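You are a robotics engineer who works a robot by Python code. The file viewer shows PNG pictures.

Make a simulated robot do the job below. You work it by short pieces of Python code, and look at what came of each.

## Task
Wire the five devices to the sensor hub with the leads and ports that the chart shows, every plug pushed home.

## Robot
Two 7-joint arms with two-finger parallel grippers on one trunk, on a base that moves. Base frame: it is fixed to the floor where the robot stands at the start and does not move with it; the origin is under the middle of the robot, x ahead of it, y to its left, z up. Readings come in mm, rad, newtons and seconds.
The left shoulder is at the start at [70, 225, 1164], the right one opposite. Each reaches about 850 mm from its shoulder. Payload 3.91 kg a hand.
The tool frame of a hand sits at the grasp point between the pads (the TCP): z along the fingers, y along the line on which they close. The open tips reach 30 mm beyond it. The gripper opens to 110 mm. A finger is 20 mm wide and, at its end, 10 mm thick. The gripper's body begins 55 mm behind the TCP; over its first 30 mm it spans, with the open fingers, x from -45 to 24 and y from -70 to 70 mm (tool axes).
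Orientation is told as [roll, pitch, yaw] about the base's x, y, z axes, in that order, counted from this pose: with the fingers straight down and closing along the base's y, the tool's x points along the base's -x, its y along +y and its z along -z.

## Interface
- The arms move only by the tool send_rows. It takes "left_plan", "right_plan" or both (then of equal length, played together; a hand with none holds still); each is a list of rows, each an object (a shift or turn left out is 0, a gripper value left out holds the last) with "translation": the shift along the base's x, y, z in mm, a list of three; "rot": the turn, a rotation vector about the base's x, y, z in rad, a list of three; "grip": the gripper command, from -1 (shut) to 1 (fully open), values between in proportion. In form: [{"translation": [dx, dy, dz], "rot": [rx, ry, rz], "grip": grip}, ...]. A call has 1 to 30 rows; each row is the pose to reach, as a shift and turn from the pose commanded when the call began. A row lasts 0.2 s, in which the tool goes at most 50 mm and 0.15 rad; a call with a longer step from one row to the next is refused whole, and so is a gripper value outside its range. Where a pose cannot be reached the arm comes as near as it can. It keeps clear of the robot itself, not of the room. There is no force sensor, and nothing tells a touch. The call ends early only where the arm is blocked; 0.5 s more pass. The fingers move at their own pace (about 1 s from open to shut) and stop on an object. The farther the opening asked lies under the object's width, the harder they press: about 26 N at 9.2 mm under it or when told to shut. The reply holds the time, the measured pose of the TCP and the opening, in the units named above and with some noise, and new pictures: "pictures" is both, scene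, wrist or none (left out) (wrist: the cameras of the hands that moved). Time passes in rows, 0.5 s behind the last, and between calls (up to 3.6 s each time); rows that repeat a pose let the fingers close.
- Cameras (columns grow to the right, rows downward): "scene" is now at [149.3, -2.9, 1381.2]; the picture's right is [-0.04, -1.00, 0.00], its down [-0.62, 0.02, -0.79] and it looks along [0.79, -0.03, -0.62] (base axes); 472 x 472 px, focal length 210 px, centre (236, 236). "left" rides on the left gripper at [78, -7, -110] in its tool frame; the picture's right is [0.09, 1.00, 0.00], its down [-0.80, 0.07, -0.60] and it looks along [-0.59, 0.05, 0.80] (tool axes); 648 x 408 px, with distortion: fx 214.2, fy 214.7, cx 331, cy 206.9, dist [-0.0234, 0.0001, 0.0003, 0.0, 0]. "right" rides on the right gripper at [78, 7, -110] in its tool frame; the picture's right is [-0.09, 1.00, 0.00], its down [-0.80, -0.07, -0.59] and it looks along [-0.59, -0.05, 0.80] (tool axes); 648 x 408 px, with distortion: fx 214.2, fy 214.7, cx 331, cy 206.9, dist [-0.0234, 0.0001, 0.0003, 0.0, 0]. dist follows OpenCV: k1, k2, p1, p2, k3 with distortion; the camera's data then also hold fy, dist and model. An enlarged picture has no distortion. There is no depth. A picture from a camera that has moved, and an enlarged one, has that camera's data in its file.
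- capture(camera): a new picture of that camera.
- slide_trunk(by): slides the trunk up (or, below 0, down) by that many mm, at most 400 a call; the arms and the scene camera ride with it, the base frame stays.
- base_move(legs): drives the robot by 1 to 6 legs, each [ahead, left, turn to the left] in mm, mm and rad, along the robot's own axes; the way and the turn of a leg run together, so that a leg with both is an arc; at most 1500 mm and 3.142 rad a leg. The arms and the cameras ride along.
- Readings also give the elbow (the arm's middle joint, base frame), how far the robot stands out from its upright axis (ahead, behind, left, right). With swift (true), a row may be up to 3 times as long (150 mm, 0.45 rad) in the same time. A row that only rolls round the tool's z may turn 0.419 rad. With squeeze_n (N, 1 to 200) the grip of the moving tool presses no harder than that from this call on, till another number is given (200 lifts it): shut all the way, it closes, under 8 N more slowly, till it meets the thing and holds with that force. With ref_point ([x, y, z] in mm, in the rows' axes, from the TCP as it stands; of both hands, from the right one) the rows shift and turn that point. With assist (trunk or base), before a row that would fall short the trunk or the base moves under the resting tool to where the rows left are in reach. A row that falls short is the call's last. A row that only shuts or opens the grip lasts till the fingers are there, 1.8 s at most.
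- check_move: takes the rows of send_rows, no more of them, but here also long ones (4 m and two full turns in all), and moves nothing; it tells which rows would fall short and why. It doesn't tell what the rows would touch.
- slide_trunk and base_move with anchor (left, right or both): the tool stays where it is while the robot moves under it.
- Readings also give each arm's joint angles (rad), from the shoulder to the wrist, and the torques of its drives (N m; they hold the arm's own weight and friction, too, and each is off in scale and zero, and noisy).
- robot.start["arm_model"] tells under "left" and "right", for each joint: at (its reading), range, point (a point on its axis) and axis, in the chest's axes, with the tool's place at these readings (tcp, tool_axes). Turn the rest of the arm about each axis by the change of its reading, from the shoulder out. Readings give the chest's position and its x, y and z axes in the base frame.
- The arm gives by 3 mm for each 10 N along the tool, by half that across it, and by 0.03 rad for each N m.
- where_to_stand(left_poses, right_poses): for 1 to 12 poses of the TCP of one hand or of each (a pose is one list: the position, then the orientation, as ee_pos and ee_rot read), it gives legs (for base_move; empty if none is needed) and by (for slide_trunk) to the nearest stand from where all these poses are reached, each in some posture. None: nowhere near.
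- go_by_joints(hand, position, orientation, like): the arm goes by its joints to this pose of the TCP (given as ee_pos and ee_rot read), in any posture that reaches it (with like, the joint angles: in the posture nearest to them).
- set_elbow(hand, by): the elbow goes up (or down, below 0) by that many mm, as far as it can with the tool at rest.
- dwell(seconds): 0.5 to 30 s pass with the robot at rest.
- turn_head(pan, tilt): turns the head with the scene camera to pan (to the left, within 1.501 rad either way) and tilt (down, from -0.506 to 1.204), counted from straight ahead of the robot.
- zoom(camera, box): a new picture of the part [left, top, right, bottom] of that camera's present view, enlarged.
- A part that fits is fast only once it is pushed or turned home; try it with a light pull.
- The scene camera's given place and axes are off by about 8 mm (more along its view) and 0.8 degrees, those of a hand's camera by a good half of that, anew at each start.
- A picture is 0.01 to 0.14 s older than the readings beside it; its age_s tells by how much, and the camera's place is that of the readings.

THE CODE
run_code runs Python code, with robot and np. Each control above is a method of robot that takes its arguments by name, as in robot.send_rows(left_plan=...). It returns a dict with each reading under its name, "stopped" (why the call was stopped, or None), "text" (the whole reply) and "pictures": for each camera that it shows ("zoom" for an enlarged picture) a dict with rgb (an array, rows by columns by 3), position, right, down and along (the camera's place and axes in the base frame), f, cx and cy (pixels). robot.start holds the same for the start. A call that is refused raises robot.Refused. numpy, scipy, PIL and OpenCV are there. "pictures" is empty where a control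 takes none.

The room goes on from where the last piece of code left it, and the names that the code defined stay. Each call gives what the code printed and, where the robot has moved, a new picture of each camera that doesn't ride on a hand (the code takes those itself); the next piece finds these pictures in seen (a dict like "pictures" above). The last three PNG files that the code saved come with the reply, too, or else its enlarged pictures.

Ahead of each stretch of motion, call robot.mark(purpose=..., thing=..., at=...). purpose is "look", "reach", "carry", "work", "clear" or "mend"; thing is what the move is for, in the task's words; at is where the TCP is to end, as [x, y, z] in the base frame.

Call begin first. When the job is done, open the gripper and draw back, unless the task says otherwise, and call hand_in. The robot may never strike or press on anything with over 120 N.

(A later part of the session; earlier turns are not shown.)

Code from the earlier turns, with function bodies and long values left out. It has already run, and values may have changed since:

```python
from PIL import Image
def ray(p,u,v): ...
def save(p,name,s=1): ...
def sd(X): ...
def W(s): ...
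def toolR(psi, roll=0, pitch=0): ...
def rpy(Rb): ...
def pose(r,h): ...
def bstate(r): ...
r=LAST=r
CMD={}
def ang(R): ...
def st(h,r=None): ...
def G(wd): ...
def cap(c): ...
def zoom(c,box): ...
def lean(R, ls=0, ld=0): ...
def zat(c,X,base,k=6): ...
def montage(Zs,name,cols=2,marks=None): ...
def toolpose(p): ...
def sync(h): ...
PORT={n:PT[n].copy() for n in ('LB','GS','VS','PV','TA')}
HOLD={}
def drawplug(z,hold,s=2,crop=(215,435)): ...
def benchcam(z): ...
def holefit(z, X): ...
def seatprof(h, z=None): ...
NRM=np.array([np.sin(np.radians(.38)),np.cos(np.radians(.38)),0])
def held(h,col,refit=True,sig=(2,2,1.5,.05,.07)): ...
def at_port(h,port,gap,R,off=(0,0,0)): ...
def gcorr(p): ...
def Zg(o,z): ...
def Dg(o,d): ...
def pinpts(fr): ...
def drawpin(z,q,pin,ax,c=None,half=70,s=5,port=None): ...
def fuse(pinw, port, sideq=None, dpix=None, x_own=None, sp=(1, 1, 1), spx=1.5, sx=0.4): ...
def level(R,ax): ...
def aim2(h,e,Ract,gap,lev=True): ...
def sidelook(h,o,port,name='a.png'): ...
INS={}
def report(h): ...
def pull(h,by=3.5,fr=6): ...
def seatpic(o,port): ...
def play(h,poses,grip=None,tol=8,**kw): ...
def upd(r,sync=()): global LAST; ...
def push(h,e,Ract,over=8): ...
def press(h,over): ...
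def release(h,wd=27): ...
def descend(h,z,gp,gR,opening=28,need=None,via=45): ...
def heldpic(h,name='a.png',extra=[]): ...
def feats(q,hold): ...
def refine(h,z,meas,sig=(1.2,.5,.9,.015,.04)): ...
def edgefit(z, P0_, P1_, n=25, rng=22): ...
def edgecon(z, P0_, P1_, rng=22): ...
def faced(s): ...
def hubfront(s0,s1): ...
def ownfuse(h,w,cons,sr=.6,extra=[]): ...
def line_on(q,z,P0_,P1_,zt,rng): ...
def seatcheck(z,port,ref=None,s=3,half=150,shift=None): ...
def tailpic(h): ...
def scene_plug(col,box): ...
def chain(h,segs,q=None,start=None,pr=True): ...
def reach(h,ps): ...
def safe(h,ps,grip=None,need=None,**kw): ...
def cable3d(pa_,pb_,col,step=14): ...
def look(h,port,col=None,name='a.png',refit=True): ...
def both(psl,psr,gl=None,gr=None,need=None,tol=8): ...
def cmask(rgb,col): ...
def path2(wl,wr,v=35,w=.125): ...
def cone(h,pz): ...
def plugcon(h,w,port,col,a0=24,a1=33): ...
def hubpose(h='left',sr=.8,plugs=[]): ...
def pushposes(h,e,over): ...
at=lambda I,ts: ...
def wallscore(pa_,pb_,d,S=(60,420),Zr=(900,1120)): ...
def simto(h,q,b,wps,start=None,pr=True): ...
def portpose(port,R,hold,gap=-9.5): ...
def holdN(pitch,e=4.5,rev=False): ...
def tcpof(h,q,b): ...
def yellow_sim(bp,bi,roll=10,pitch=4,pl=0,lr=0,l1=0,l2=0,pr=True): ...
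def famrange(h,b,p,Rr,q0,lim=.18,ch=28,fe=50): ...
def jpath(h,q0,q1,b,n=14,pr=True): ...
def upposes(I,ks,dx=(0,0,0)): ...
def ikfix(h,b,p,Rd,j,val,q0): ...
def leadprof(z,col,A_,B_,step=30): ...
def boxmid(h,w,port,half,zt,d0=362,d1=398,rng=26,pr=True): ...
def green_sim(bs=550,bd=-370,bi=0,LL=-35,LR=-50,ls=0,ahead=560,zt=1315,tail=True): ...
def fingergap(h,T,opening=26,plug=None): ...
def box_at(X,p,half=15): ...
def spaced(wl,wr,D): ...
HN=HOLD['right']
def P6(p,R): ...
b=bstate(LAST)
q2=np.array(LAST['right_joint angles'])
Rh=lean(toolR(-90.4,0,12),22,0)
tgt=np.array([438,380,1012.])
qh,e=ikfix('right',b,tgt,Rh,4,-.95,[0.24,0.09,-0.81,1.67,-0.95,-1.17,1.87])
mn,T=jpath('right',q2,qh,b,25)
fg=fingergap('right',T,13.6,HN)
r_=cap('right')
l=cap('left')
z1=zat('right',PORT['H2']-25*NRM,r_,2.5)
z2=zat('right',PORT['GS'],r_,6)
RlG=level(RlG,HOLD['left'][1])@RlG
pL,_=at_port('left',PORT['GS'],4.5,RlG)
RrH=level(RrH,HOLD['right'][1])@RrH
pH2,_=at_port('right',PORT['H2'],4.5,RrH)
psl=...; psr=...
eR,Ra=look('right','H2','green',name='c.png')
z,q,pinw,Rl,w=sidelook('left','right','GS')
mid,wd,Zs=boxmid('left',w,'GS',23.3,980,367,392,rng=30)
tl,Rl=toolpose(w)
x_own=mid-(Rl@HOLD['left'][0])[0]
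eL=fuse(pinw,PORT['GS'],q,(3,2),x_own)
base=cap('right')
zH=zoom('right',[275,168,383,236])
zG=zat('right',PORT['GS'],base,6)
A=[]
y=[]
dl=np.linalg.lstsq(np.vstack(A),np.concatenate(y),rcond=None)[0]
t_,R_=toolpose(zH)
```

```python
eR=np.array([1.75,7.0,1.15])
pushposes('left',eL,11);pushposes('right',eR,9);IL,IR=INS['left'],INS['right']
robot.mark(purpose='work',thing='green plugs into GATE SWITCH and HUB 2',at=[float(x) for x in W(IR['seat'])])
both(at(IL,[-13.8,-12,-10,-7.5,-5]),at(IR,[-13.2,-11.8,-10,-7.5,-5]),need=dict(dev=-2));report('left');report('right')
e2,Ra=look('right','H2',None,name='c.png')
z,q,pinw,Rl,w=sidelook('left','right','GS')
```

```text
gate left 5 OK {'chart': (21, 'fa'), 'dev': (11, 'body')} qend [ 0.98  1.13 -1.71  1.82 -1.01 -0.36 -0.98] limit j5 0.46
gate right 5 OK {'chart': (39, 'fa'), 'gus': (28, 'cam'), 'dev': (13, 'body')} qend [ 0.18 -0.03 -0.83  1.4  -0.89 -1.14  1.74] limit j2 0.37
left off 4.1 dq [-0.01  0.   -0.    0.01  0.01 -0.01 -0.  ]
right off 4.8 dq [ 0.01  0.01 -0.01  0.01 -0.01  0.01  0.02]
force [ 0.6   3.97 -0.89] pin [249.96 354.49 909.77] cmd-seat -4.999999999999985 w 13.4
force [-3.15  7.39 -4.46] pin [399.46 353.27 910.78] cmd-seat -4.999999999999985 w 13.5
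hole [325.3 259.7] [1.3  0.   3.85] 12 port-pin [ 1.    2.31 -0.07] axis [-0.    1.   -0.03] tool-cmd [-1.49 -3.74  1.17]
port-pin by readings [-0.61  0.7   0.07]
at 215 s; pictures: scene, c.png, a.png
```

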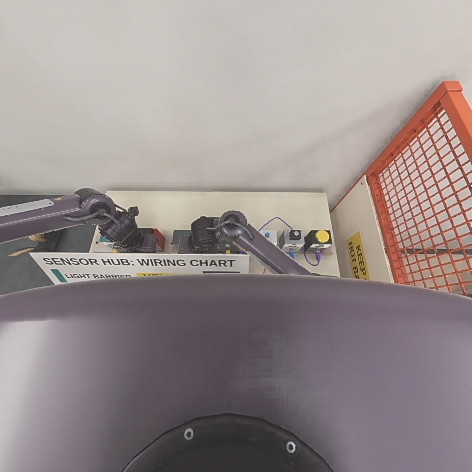

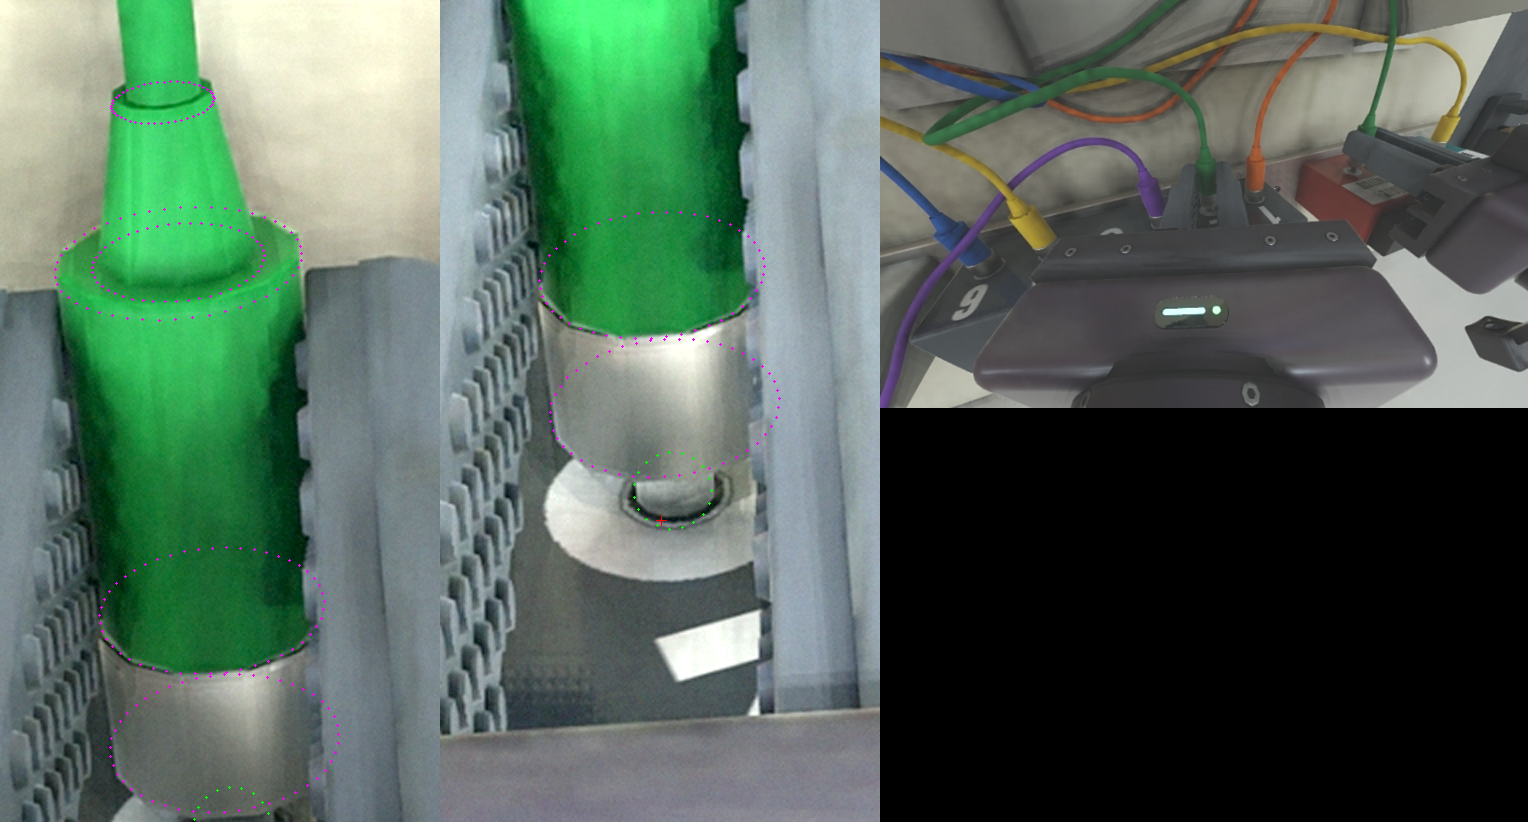

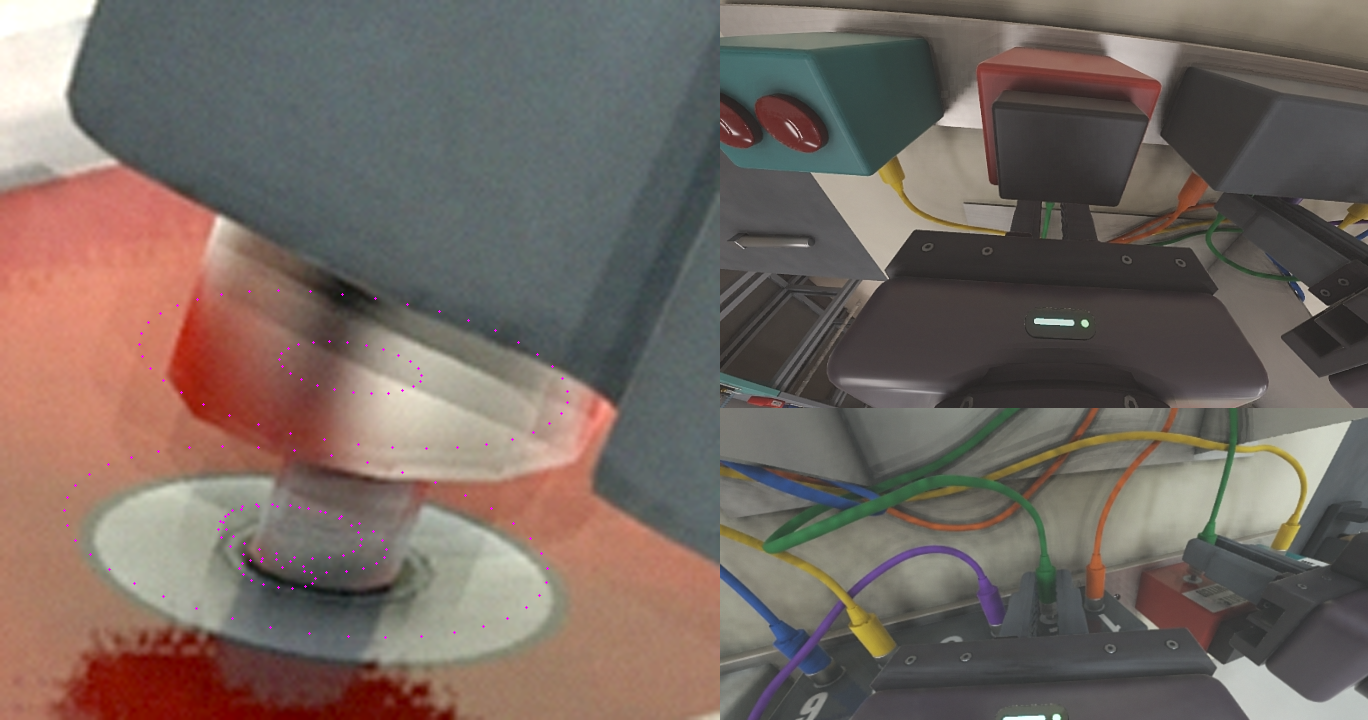

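```python
both(at(IL,[-2,2,6,10,12.5,13]),at(IR,[-2,2,5.5,9,11.5,12]),need=dict(dev=-2),tol=22);report('left');report('right')
z=seatprof('right');z1=zoom('right',[275,140,383,208]);w=cap('right')
Image.fromarray(np.hstack([drawplug(z1,HOLD['right']),drawplug(z,HOLD['right']),np.vstack([w['rgb'],np.zeros((822-408,648,3),np.uint8)])])).save('c.png')
z,q,pinw,Rl,w=sidelook('left','right','GS');st('left');st('right')
```

```text
gate left 6 OK {'chart': (25, 'fa'), 'dev': (8, 'body')} qend [ 0.99  1.09 -1.7   1.76 -1.02 -0.33 -0.99] limit j5 0.44
gate right 6 OK {'chart': (46, 'fa'), 'gus': (31, 'cam'), 'dev': (11, 'body')} qend [ 0.23 -0.05 -0.82  1.34 -0.91 -1.12  1.74] limit j2 0.35
left off 15.4 dq [-0.01  0.01 -0.    0.02 -0.01 -0.01  0.  ]
right off 15.0 dq [-0.01 -0.01  0.02  0.   -0.03 -0.01  0.01]
force [ 0.15 17.04 -3.57] pin [249.78 361.97 909.76] cmd-seat 12.999999999999995 w 13.4
force [-7.05 22.28 -5.71] pin [400.74 360.22 909.64] cmd-seat 11.999999999999988 w 13.5
6.4:75 6.6:75 6.8:75 7.0:73 7.2:71 7.4:70 7.6:70 7.8:71 8.0:71 8.2:71 8.4:71 8.6:71 8.8:72 9.0:74 9.2:75 9.4:77 9.6:79 9.8:80 10.0:81 10.2:78 10.4:73 10.6:70 10.8:70 11.0:71 11.2:71 11.4:72 11.6:73 11.8:73 12.0:74 12.2:74 12.4:75 12.6:75 12.8:75
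port-pin by readings [-0.43 -6.78  0.08]
left tcp [249.8 333.3 934.8] psi/lean s/lean d [89.2  0.1  4.3] w 13.4 q [ 0.99  1.1  -1.7   1.78 -1.03 -0.34 -0.99] el [  68.  198. 1351.] b [ 552.91    5.32    0.01 1439.5 ] {'chart': (29, 'fa'), 'gus': (64, 'body'), 'dev': (7, 'body')}
right tcp [408.  330.  933.8] psi/lean s/lean d [-89.2  18.8   0.9] w 13.5 q [ 0.21 -0.06 -0.8   1.35 -0.94 -1.13  1.74] el [ 744.  154. 1151.] b [ 552.91    5.32    0.01 1439.5 ] {'chart': (46, 'fa'), 'gus': (33, 'cam'), 'dev': (11, 'body')}
at 217 s; pictures: scene, c.png, a.png
```

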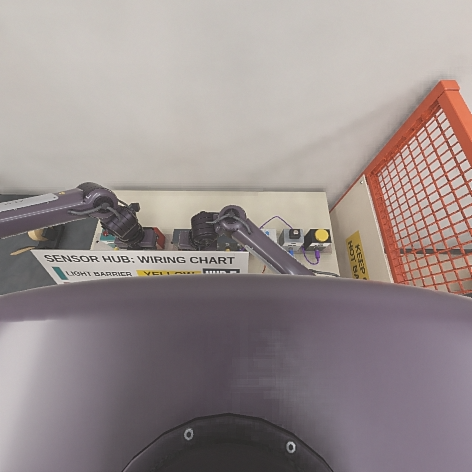

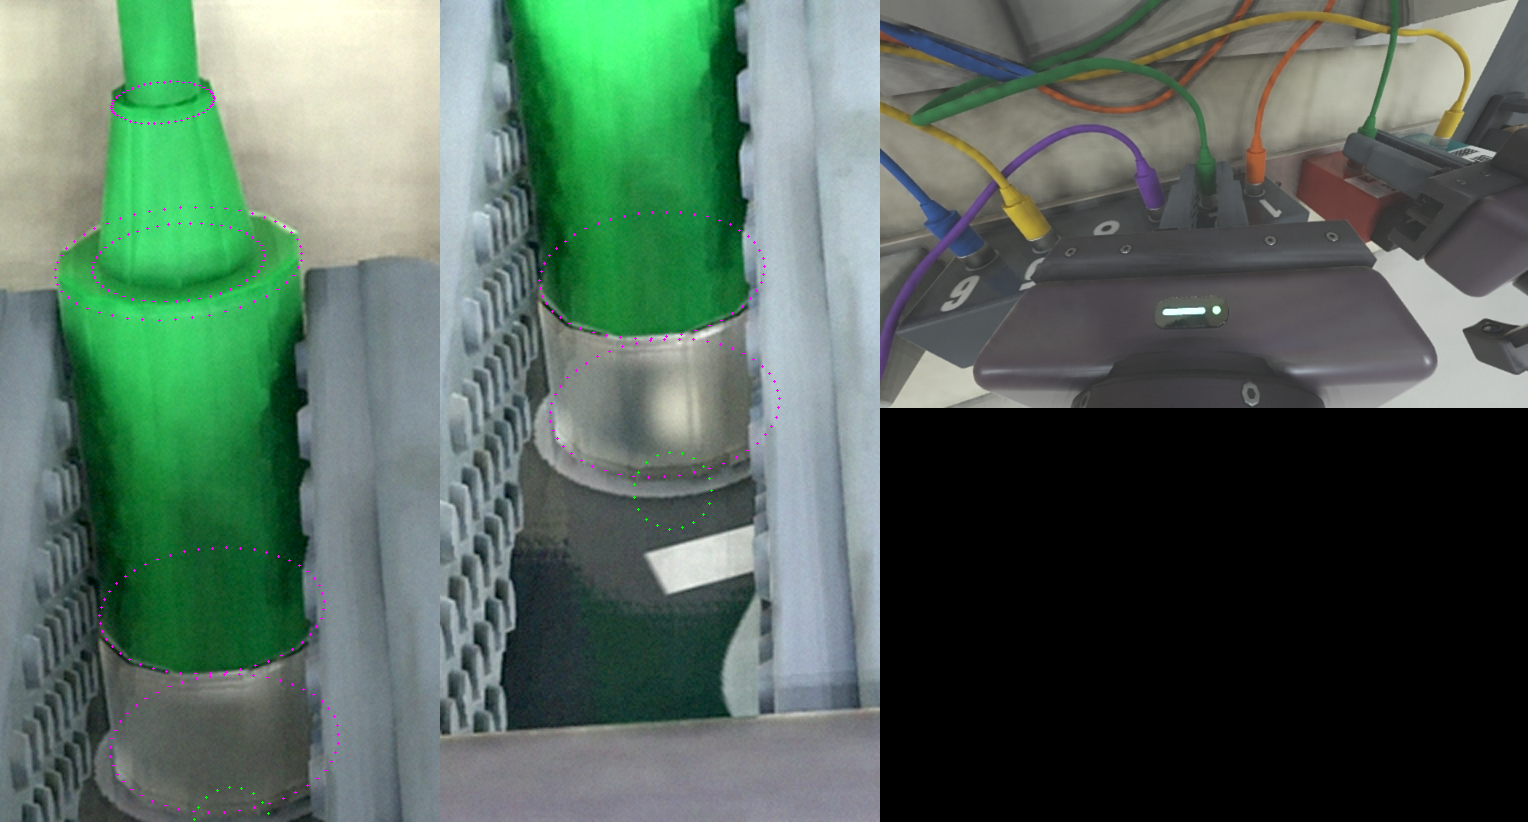

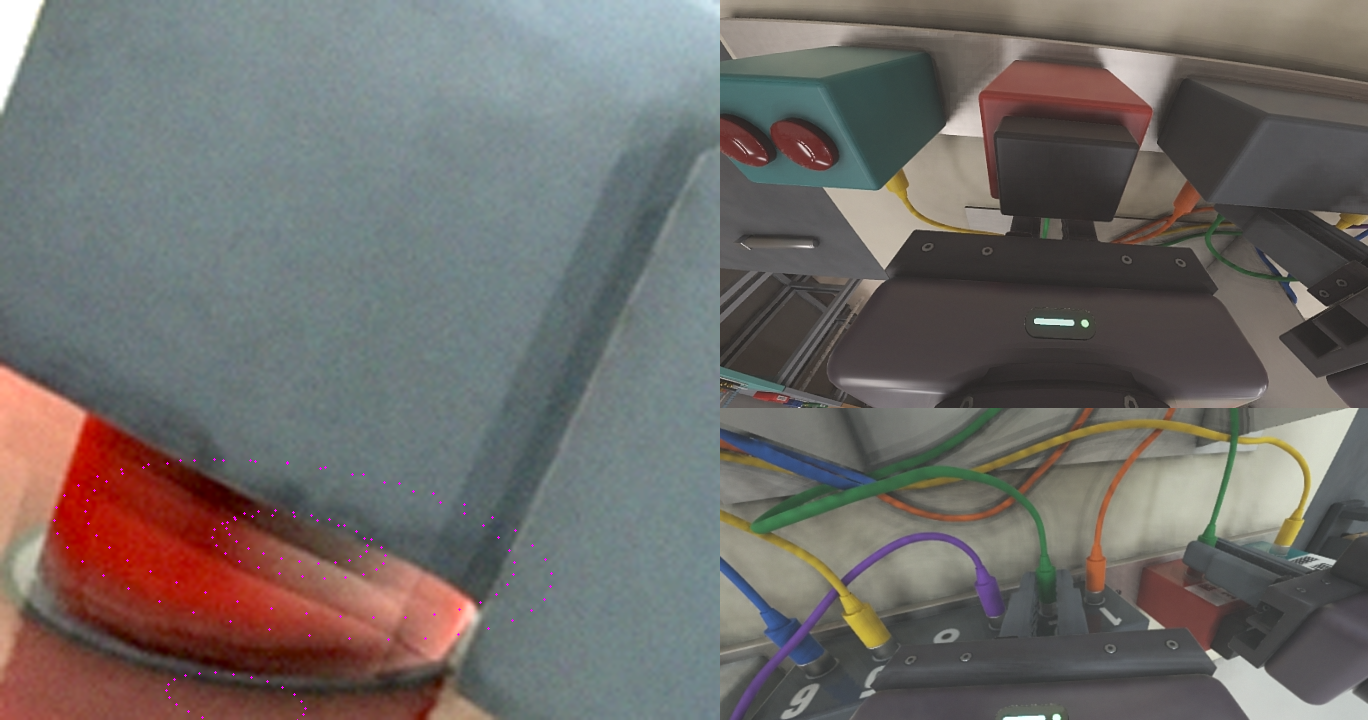

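```python
both(at(IL,[6,0,-3,-5]),at(IR,[6,0,-3,-5]),need=dict(dev=-2),tol=12);report('left');report('right')
z=seatprof('right');z1=zoom('right',[275,140,383,208]);w=cap('right')
Image.fromarray(np.hstack([drawplug(z1,HOLD['right']),drawplug(z,HOLD['right']),np.vstack([w['rgb'],np.zeros((822-408,648,3),np.uint8)])])).save('c.png')
z,q,pinw,Rl,w=sidelook('left','right','GS')
```

```text
gate left 4 OK {'chart': (24, 'fa'), 'dev': (8, 'body')} qend [ 0.97  1.13 -1.71  1.82 -1.   -0.36 -0.98] limit j5 0.45
gate right 4 OK {'chart': (44, 'fa'), 'gus': (30, 'cam'), 'dev': (11, 'body')} qend [ 0.19 -0.03 -0.84  1.39 -0.9  -1.13  1.75] limit j2 0.36
left off 2.5 dq [-0.    0.01  0.    0.02  0.01 -0.02 -0.  ]
right off 2.4 dq [-0.    0.    0.01  0.01 -0.   -0.01 -0.01]
force [ 0.55 -3.51 -1.89] pin [250.05 361.85 909.45] cmd-seat -4.999999999999985 w 13.4
force [-3.32  0.27 -4.05] pin [401.24 359.78 909.72] cmd-seat -4.999999999999985 w 13.5
6.4:75 6.6:75 6.8:73 7.0:71 7.2:69 7.4:69 7.6:69 7.8:69 8.0:69 8.2:69 8.4:68 8.6:67 8.8:67 9.0:69 9.2:70 9.4:72 9.6:75 9.8:76 10.0:78 10.2:78 10.4:74 10.6:69 10.8:67 11.0:68 11.2:69 11.4:69 11.6:70 11.8:71 12.0:72 12.2:72 12.4:73 12.6:72 12.8:73
port-pin by readings [-0.7  -6.66  0.39]
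at 218 s; pictures: scene, c.png, a.png
```

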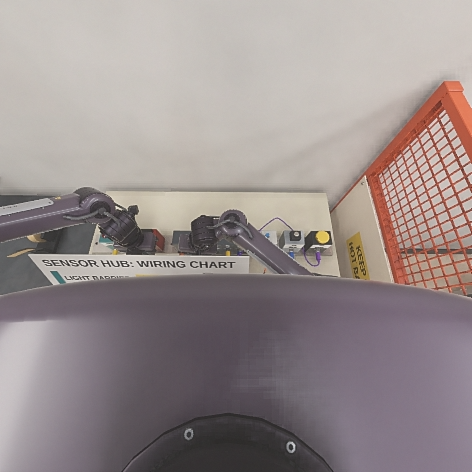

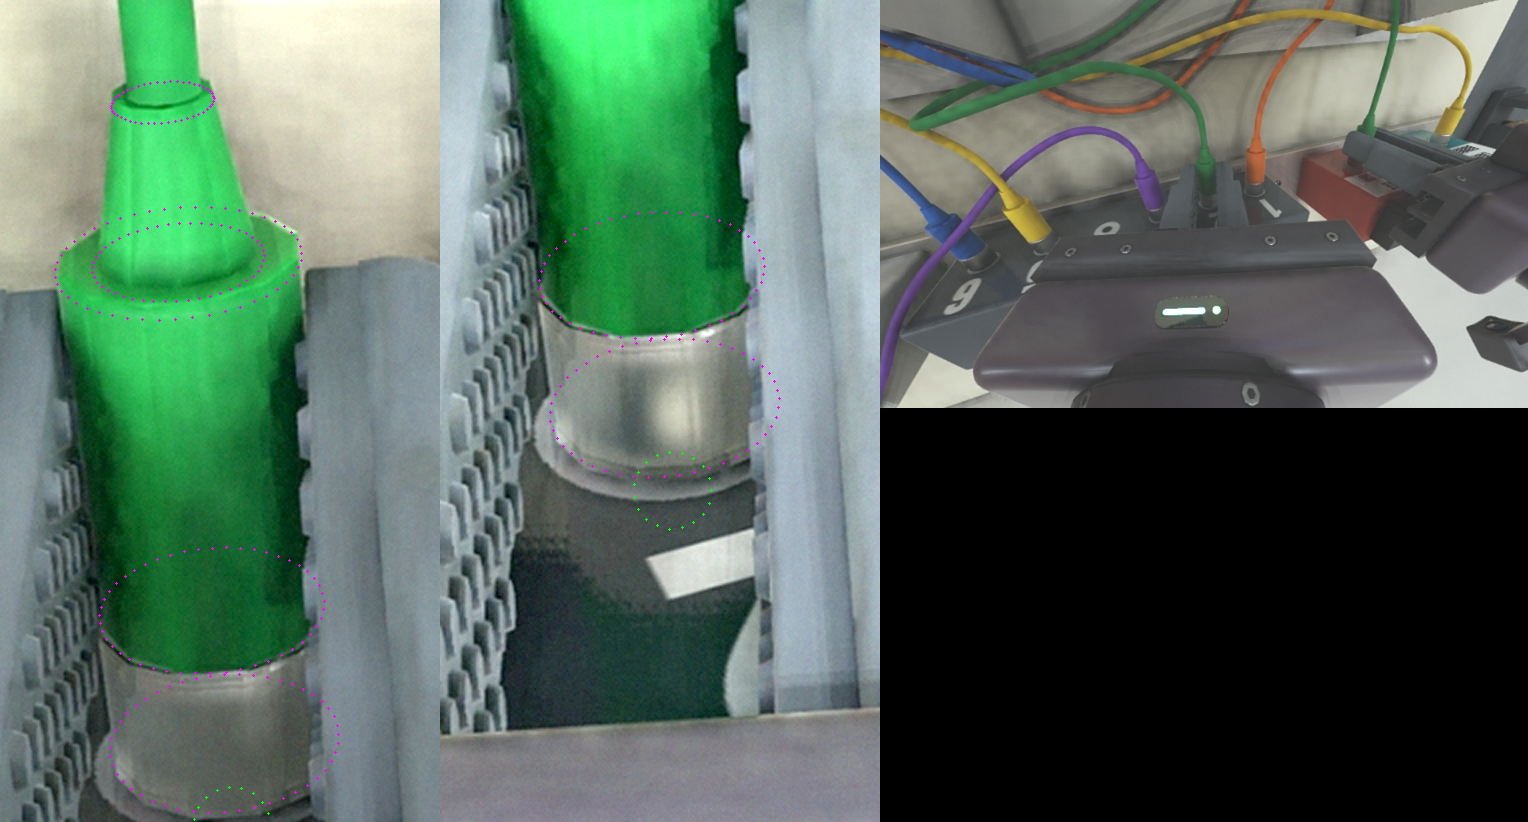

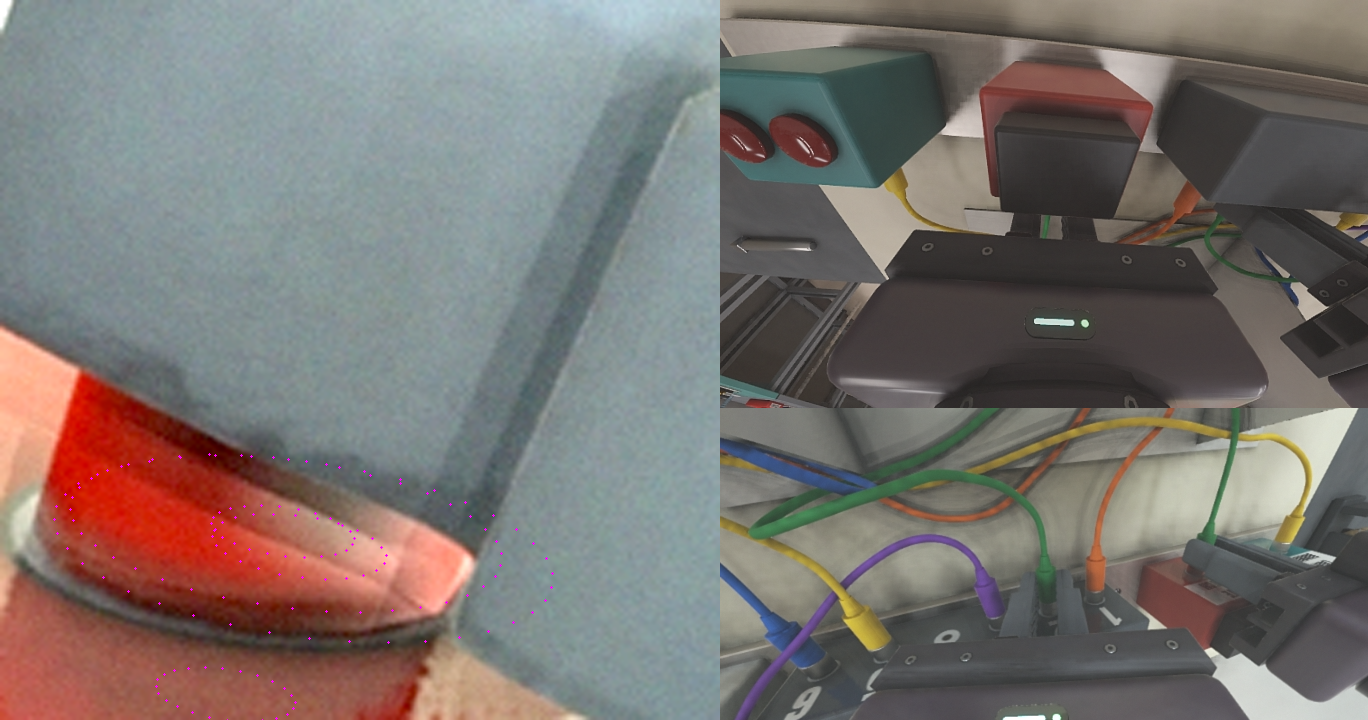

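```python
safe('right',at(IR,[-6.5,-8]),need=dict(dev=-2),tol=12);report('right')
z=seatprof('right');z1=zoom('right',[275,140,383,208]);w=cap('right')
Image.fromarray(np.hstack([drawplug(z1,HOLD['right']),drawplug(z,HOLD['right']),np.vstack([w['rgb'],np.zeros((822-408,648,3),np.uint8)])])).save('c.png');st('right');st('left')
```

```text
gate right 2 OK {'chart': (42, 'fa'), 'gus': (29, 'cam'), 'dev': (13, 'body')} qend [ 0.19 -0.02 -0.85  1.4  -0.89 -1.13  1.75] limit j2 0.38
 dq [ 0.    0.01  0.    0.02  0.   -0.   -0.  ]
force [-0.97 -7.7  -2.28] pin [401.52 359.85 910.02] cmd-seat -8.00000000000001 w 13.5
6.4:73 6.6:72 6.8:70 7.0:68 7.2:66 7.4:66 7.6:67 7.8:67 8.0:67 8.2:66 8.4:65 8.6:63 8.8:63 9.0:65 9.2:66 9.4:68 9.6:70 9.8:71 10.0:73 10.2:74 10.4:74 10.6:69 10.8:64 11.0:64 11.2:64 11.4:65 11.6:65 11.8:66 12.0:67 12.2:68 12.4:68 12.6:68 12.8:68
right tcp [408.8 330.  934. ] psi/lean s/lean d [-90.2  19.1  -0.4] w 13.5 q [ 0.19 -0.02 -0.85  1.42 -0.88 -1.13  1.75] el [ 758.  141. 1148.] b [ 552.85    5.96    0.01 1439.8 ] {'chart': (43, 'fa'), 'gus': (28, 'cam'), 'dev': (16, 'body')}
left tcp [249.4 332.7 934.8] psi/lean s/lean d [89.4  0.1  2.9] w 13.4 q [ 0.97  1.14 -1.71  1.84 -0.99 -0.38 -0.98] el [  64.  191. 1355.] b [ 552.85    5.96    0.01 1439.8 ] {'chart': (24, 'fa'), 'gus': (53, 'body'), 'dev': (14, 'body')}
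at 218 s; pictures: scene, c.png
```

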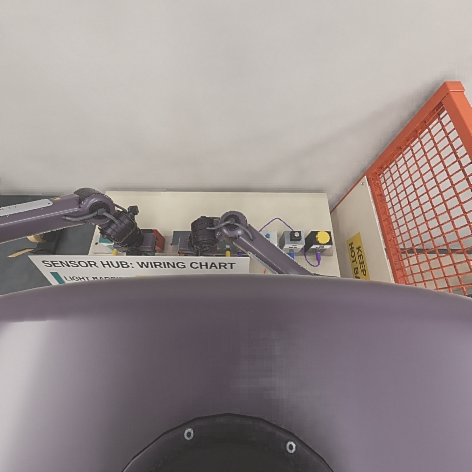

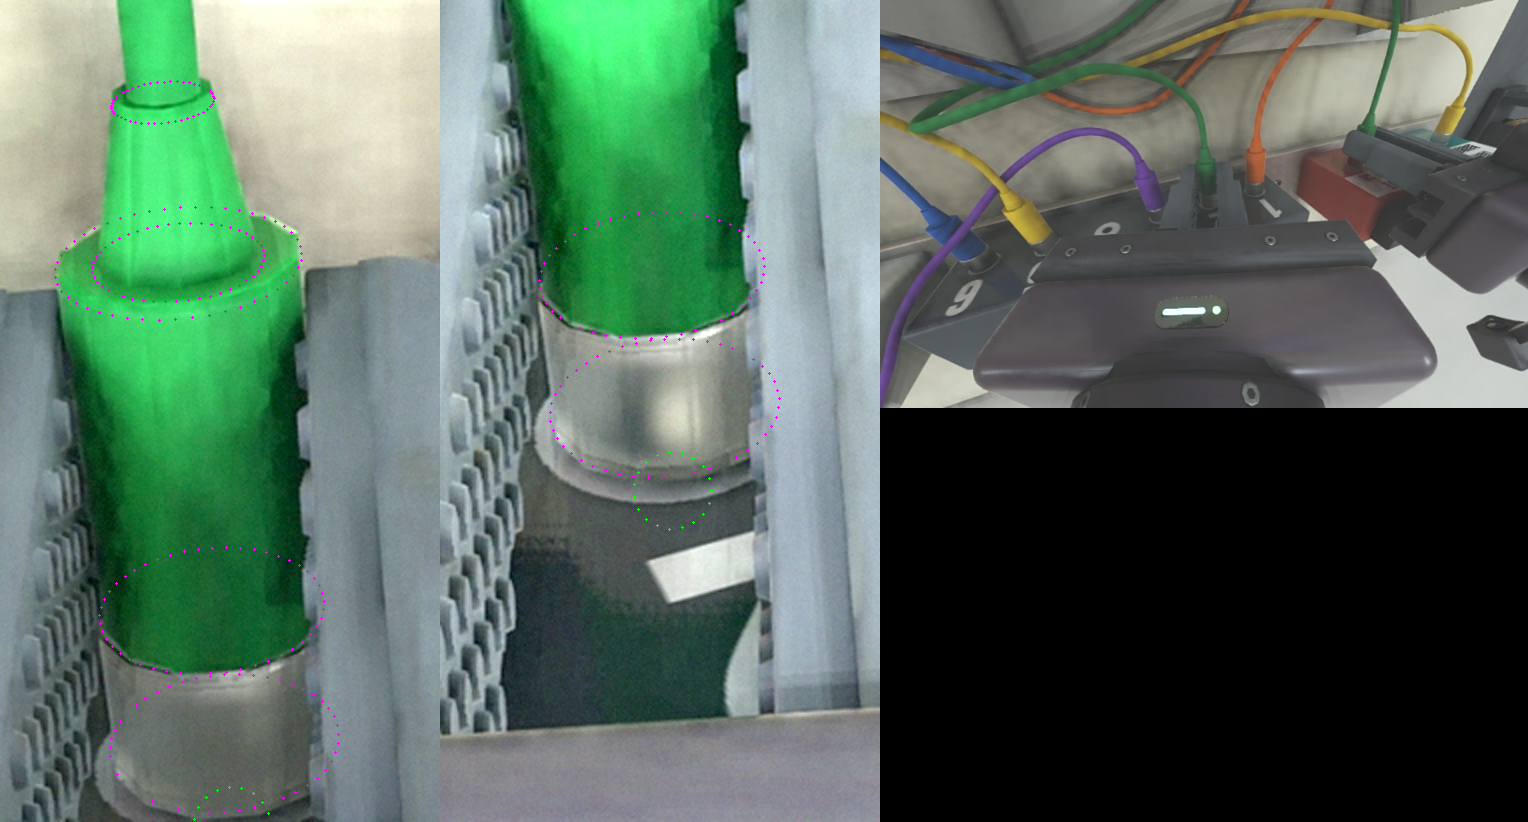

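```python
psl=upposes(IL,(0,0,0,0,9,30,58,85,105),(-10,6,0));psr=upposes(IR,(0,0,0,0,6,20,38,54,64))
psr=psr[:7]+[(psr[7][0]+[-2,2,1],psr[7][1]),(psr[8][0]+[-5,6,2],lean(psr[8][1],0,-2))]
robot.mark(purpose='clear',thing='green lead (GATE SWITCH to HUB 2)',at=[float(x) for x in W(psr[-1][0])])
both(psl,psr,[None]+[G(27)]*8,[None]+[G(22)]*8,need=dict(dev=-2));st('left');st('right')
r_=cap('right');l=cap('left');s=cap('scene')
zs=[zat('right',PORT[k]-14*NRM,r_,6) for k in('LB','GS','H1','H2','H3','H5')];montage(zs,'a.png')
montage([r_,l]+[zat('right',PORT[k]-14*NRM,r_,6) for k in('H6','VS')],'b.png')
```

```text
gate left 9 OK {'chart': (26, 'fa'), 'dev': (9, 'body')} qend [ 1.16  1.26 -1.6   2.01 -1.29 -0.24 -0.86] limit j5 0.18
gate right 9 OK {'chart': (32, 'fa'), 'gus': (23, 'cam'), 'dev': (11, 'body')} qend [ 0.11 -0.12 -0.63  1.56 -1.19 -1.35  1.84] limit j5 0.27
left off 2.5 dq [ 0.04  0.01 -0.04  0.02  0.01 -0.    0.01]
right off 2.2 dq [-0.01 -0.    0.01  0.01 -0.03 -0.    0.02]
left tcp [ 238.3  346.7 1039. ] psi/lean s/lean d [89.5 -0.1  3.4] w 27.7 q [ 1.2   1.27 -1.64  2.03 -1.28 -0.25 -0.86] el [  45.  172. 1399.] b [ 552.85    5.68    0.01 1438.6 ] {'chart': (62, 'j6')}
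right tcp [423.4 337.3 996. ] psi/lean s/lean d [-90.   19.1  -1.8] w 22.6 q [ 0.1  -0.12 -0.62  1.57 -1.22 -1.35  1.86] el [ 728.  120. 1146.] b [ 552.85    5.68    0.01 1438.6 ] {'chart': (31, 'fa'), 'gus': (21, 'cam')}
at 221 s; pictures: scene, a.png, b.png
```

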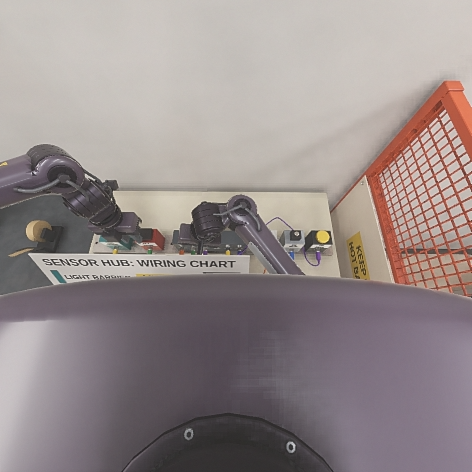

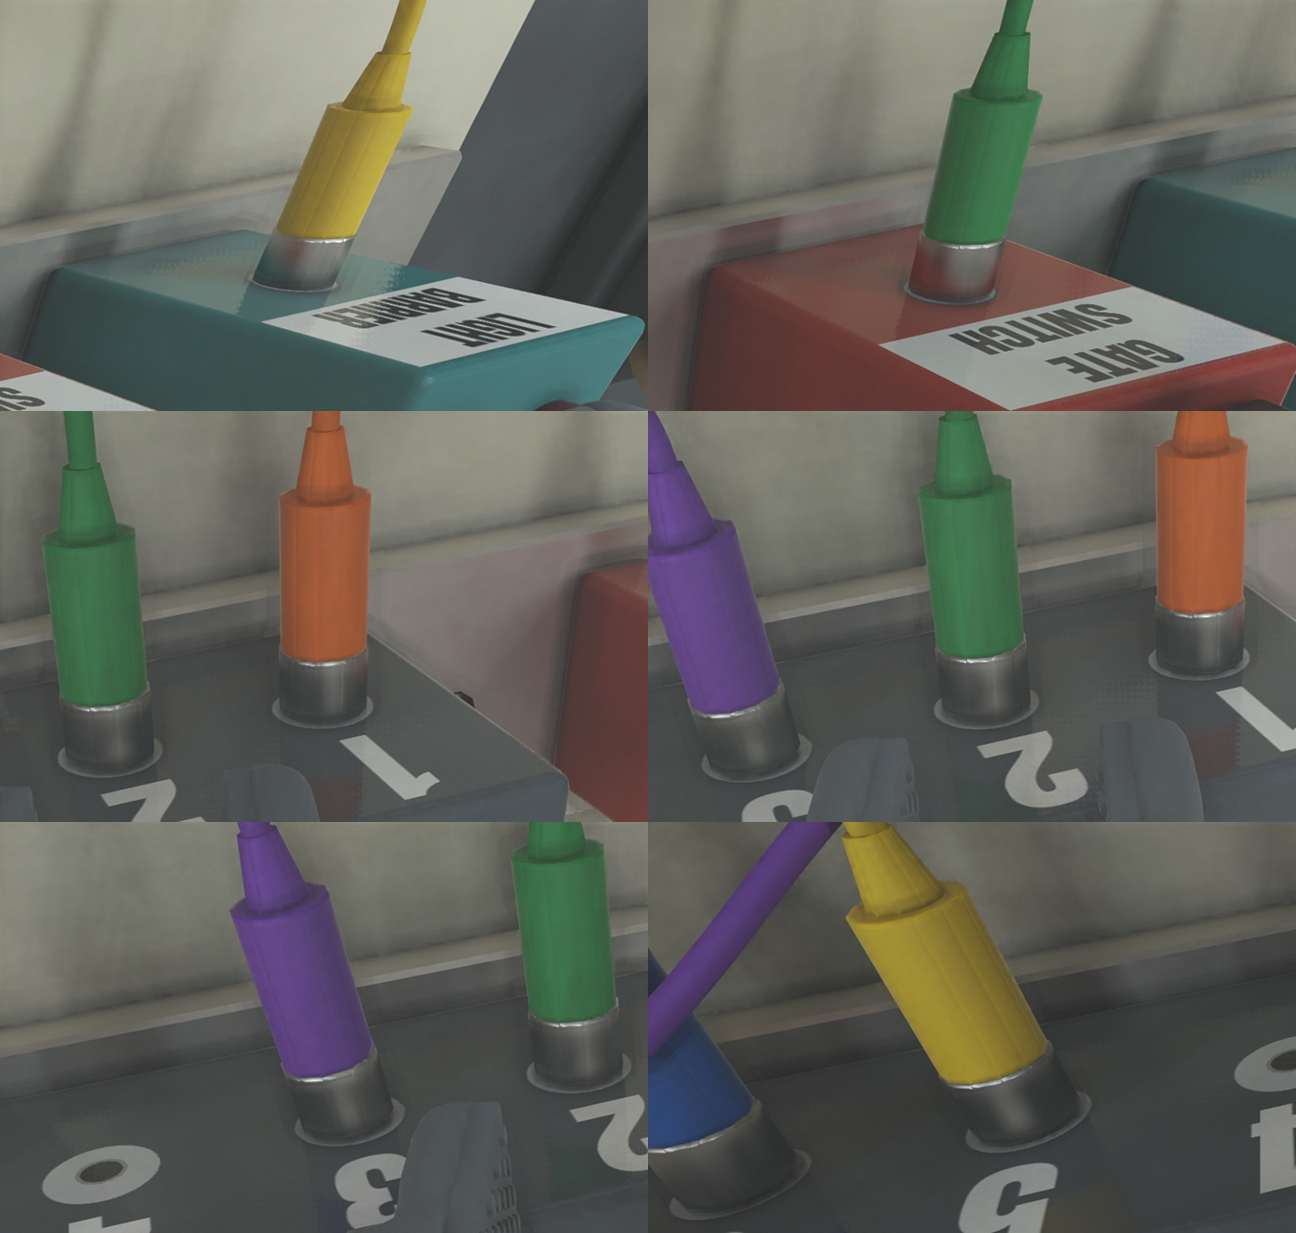

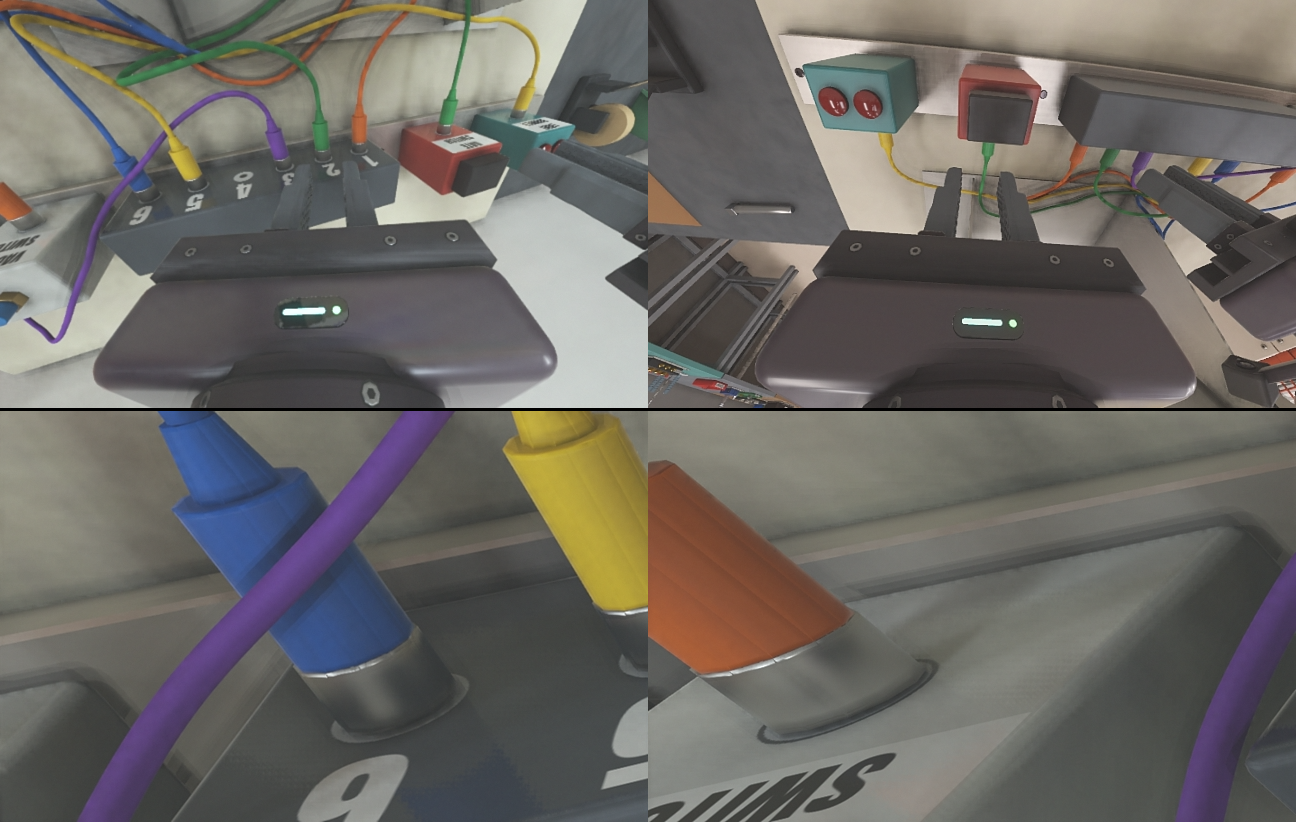

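```python
zs=[zat('scene',PORT[k]-14*NRM,s,12) for k in('VS','PV','TA')]+[zoom('scene',[80,170,340,290])];montage(zs,'a.png')
b=bstate(LAST);qR=np.array(LAST['right_joint angles']);qL=np.array(LAST['left_joint angles'])
for p,roll,ld in(([470,410,1085],26,-24),([490,420,1090],28,-28),([460,430,1080],24,-30),([520,420,1090],28,-30)):
    simto('right',qR,b,[([438,375,1025],lean(toolR(-90.4),22,-12)),(p,lean(toolR(-90.4),roll,ld))])
for p,ls_,ld in(([190,400,1120],-8,-14),([170,400,1110],-10,-14),([200,420,1120],-5,-16)):
    simto('left',qL,b,[(p,lean(toolR(90),ls_,ld))])
```

```text
right 6 OK err 0.0 q [ 0.24  0.21 -0.75  1.93 -0.91 -1.17  1.81] el [ 826.  161. 1155.] lim j5 0.28 {'chart': (35, 'fa'), 'gus': (22, 'cam')}
right 7 OK err 0.0 q [ 0.25  0.34 -0.8   1.99 -0.75 -1.07  1.75] el [ 865.  163. 1165.] lim j5 0.28 {'chart': (35, 'fa'), 'gus': (22, 'cam')}
right 6 OK err 0.0 q [ 0.41  0.31 -1.    1.89 -0.6  -1.14  1.76] el [ 852.  203. 1177.] lim j5 0.29 {'chart': (35, 'fa'), 'gus': (22, 'cam')}
right 7 NO err 0.0 q [ 0.22  0.45 -0.77  2.06 -0.7  -1.02  1.71] el [ 896.  150. 1173.] lim j5 0.29 {'chart': (35, 'fa'), 'gus': (22, 'cam'), 'fence': (34, 'el')}
left 6 OK err 0.0 q [ 1.3   1.58 -1.54  2.09 -1.08 -0.1  -1.11] el [  27.   87. 1436.] lim j5 0.20 {}
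left 6 OK err 0.0 q [ 1.28  1.62 -1.56  2.03 -1.02 -0.04 -1.2 ] el [  27.   78. 1437.] lim j5 0.21 {}
left 6 OK err 0.0 q [ 1.31  1.51 -1.54  2.08 -1.09 -0.19 -1.06] el [  29.  109. 1430.] lim j5 0.20 {}
at 221 s; pictures: a.png
```

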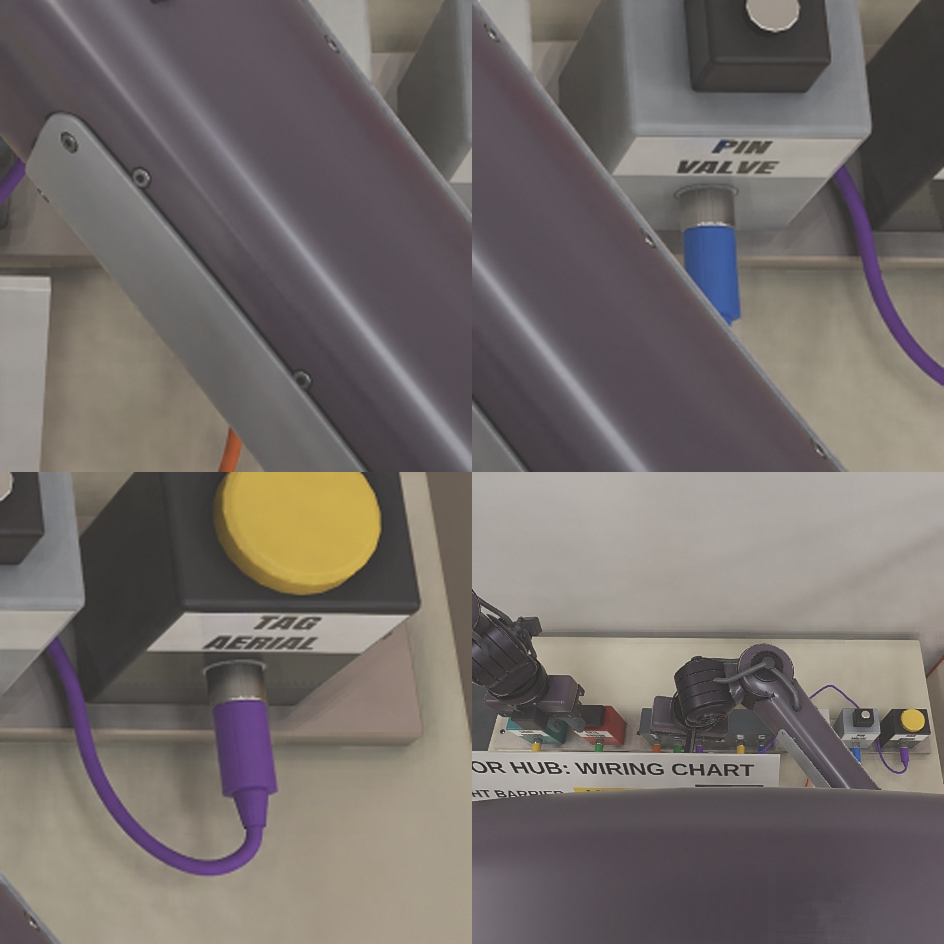

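```python
psl,psr=path2([([222,365,1072],lean(toolR(90),-3,-3)),([190,405,1140],lean(toolR(90),-8,-15))],[([438,375,1028],lean(toolR(-90.4),22,-12)),([470,425,1112],lean(toolR(-90.4),25,-27))],v=30,w=.11)
n=len(psl);gripF=[None]*3+list(np.linspace(G(45),1,n-3));print(n)
robot.mark(purpose='clear',thing='wired hub and devices',at=[float(x) for x in W(psr[-1][0])])
both(psl+psl[-1:]*2,psr+psr[-1:]*2,gripF+[1,1],gripF+[1,1]);st('left');st('right')
r_=cap('right');l=cap('left');s=cap('scene')
montage([r_,l,zat('right',[460,335,910],r_,2.5),zat('right',[190,335,910],r_,3)],'b.png');save(zoom('scene',[80,170,340,290]),'a.png',2)
```

```text
8
gate left 10 OK {} qend [ 1.34  1.6  -1.51  2.11 -1.12 -0.08 -1.09] limit j5 0.20
gate right 10 OK {'chart': (35, 'fa'), 'gus': (24, 'cam')} qend [ 0.27  0.16 -0.71  1.94 -0.97 -1.24  1.83] limit j5 0.28
left off 2.1 dq [-0.04  0.01  0.04  0.02  0.   -0.01  0.  ]
right off 2.1 dq [-0.01  0.    0.    0.01  0.01  0.   -0.01]
left tcp [ 190.2  403.7 1138.3] psi/lean s/lean d [ 90.7  -7.6 -15.1] w 109.9 q [ 1.3   1.61 -1.48  2.13 -1.12 -0.1  -1.09] el [  26.   81. 1439.] b [ 552.85    5.68    0.01 1438.9 ] {}
right tcp [ 468.1  424.2 1112.3] psi/lean s/lean d [-96.5  24.3 -26. ] w 109.9 q [ 0.26  0.16 -0.71  1.96 -0.96 -1.24  1.81] el [ 814.  166. 1152.] b [ 552.85    5.68    0.01 1438.9 ] {'chart': (45, 'cam'), 'gus': (62, 'cam')}
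at 224 s; pictures: scene, b.png, a.png
```

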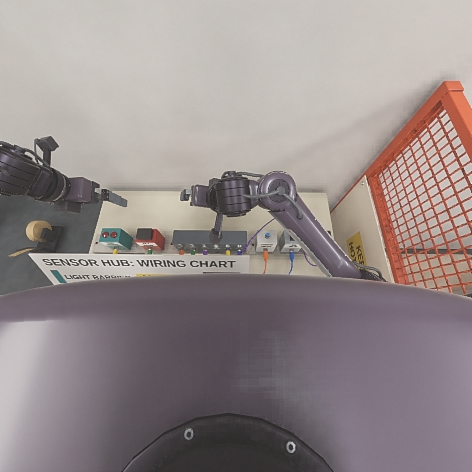

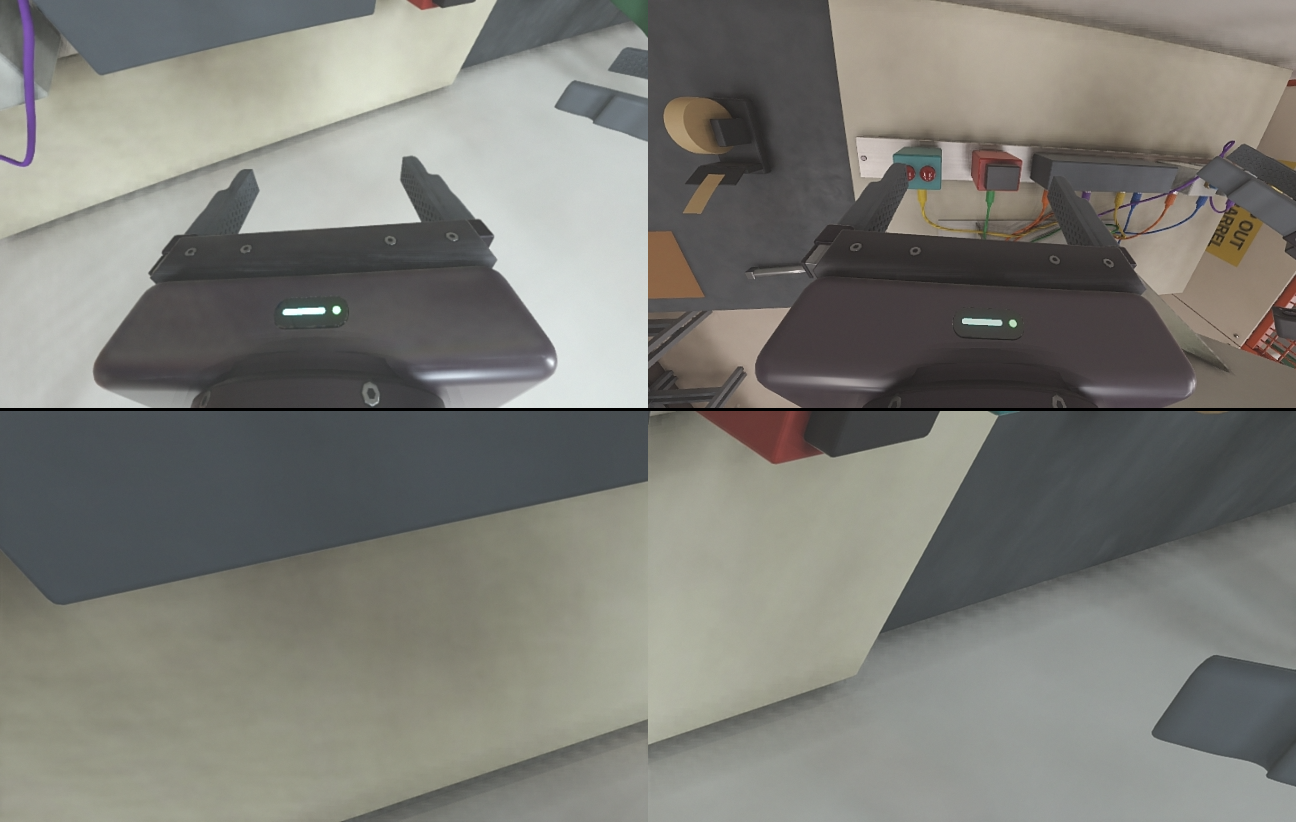

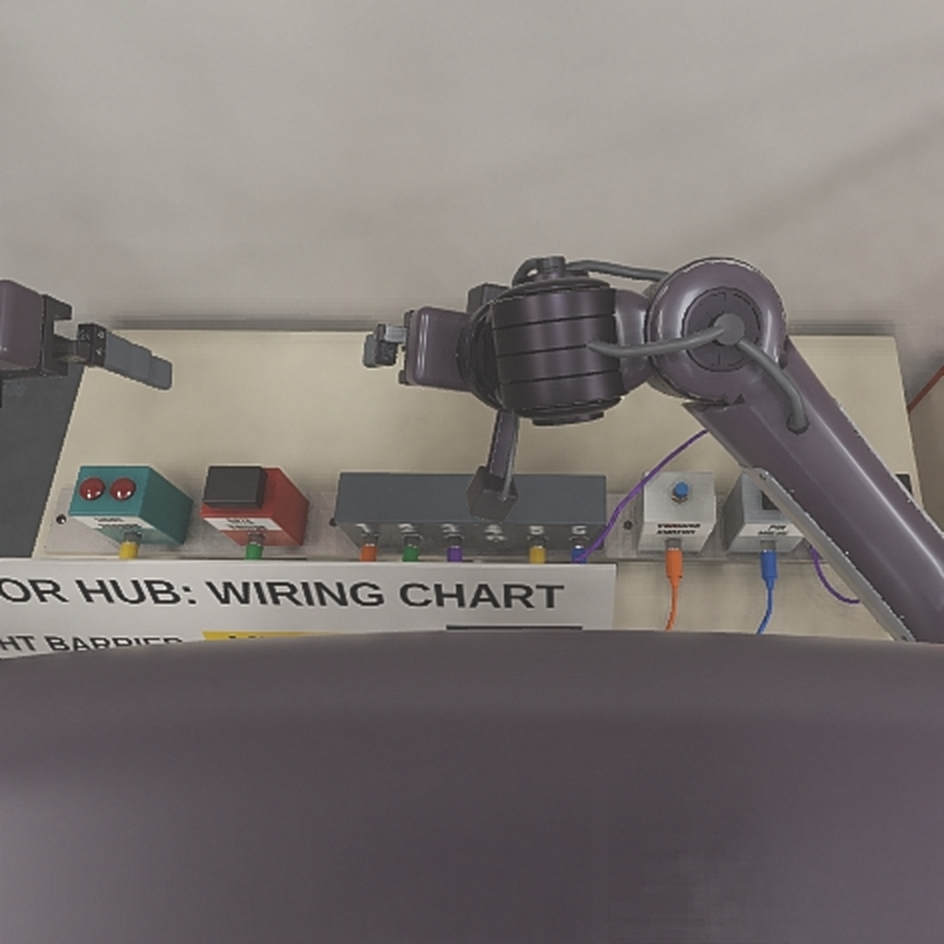

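```python
s=cap('scene')
zs=[zat('scene',X,s,k) for X,k in((PORT['LB'],12),(PORT['GS'],12),(PORT['H2'],10),((PORT['H5']+PORT['H6'])/2-[15,0,0],10),((PORT['VS']+PORT['PV'])/2,7))]+[zat('left',PORT['TA']-20*NRM,l,6)]
montage(zs,'a.png',cols=3)
```

```text
at 224 s; pictures: a.png
```

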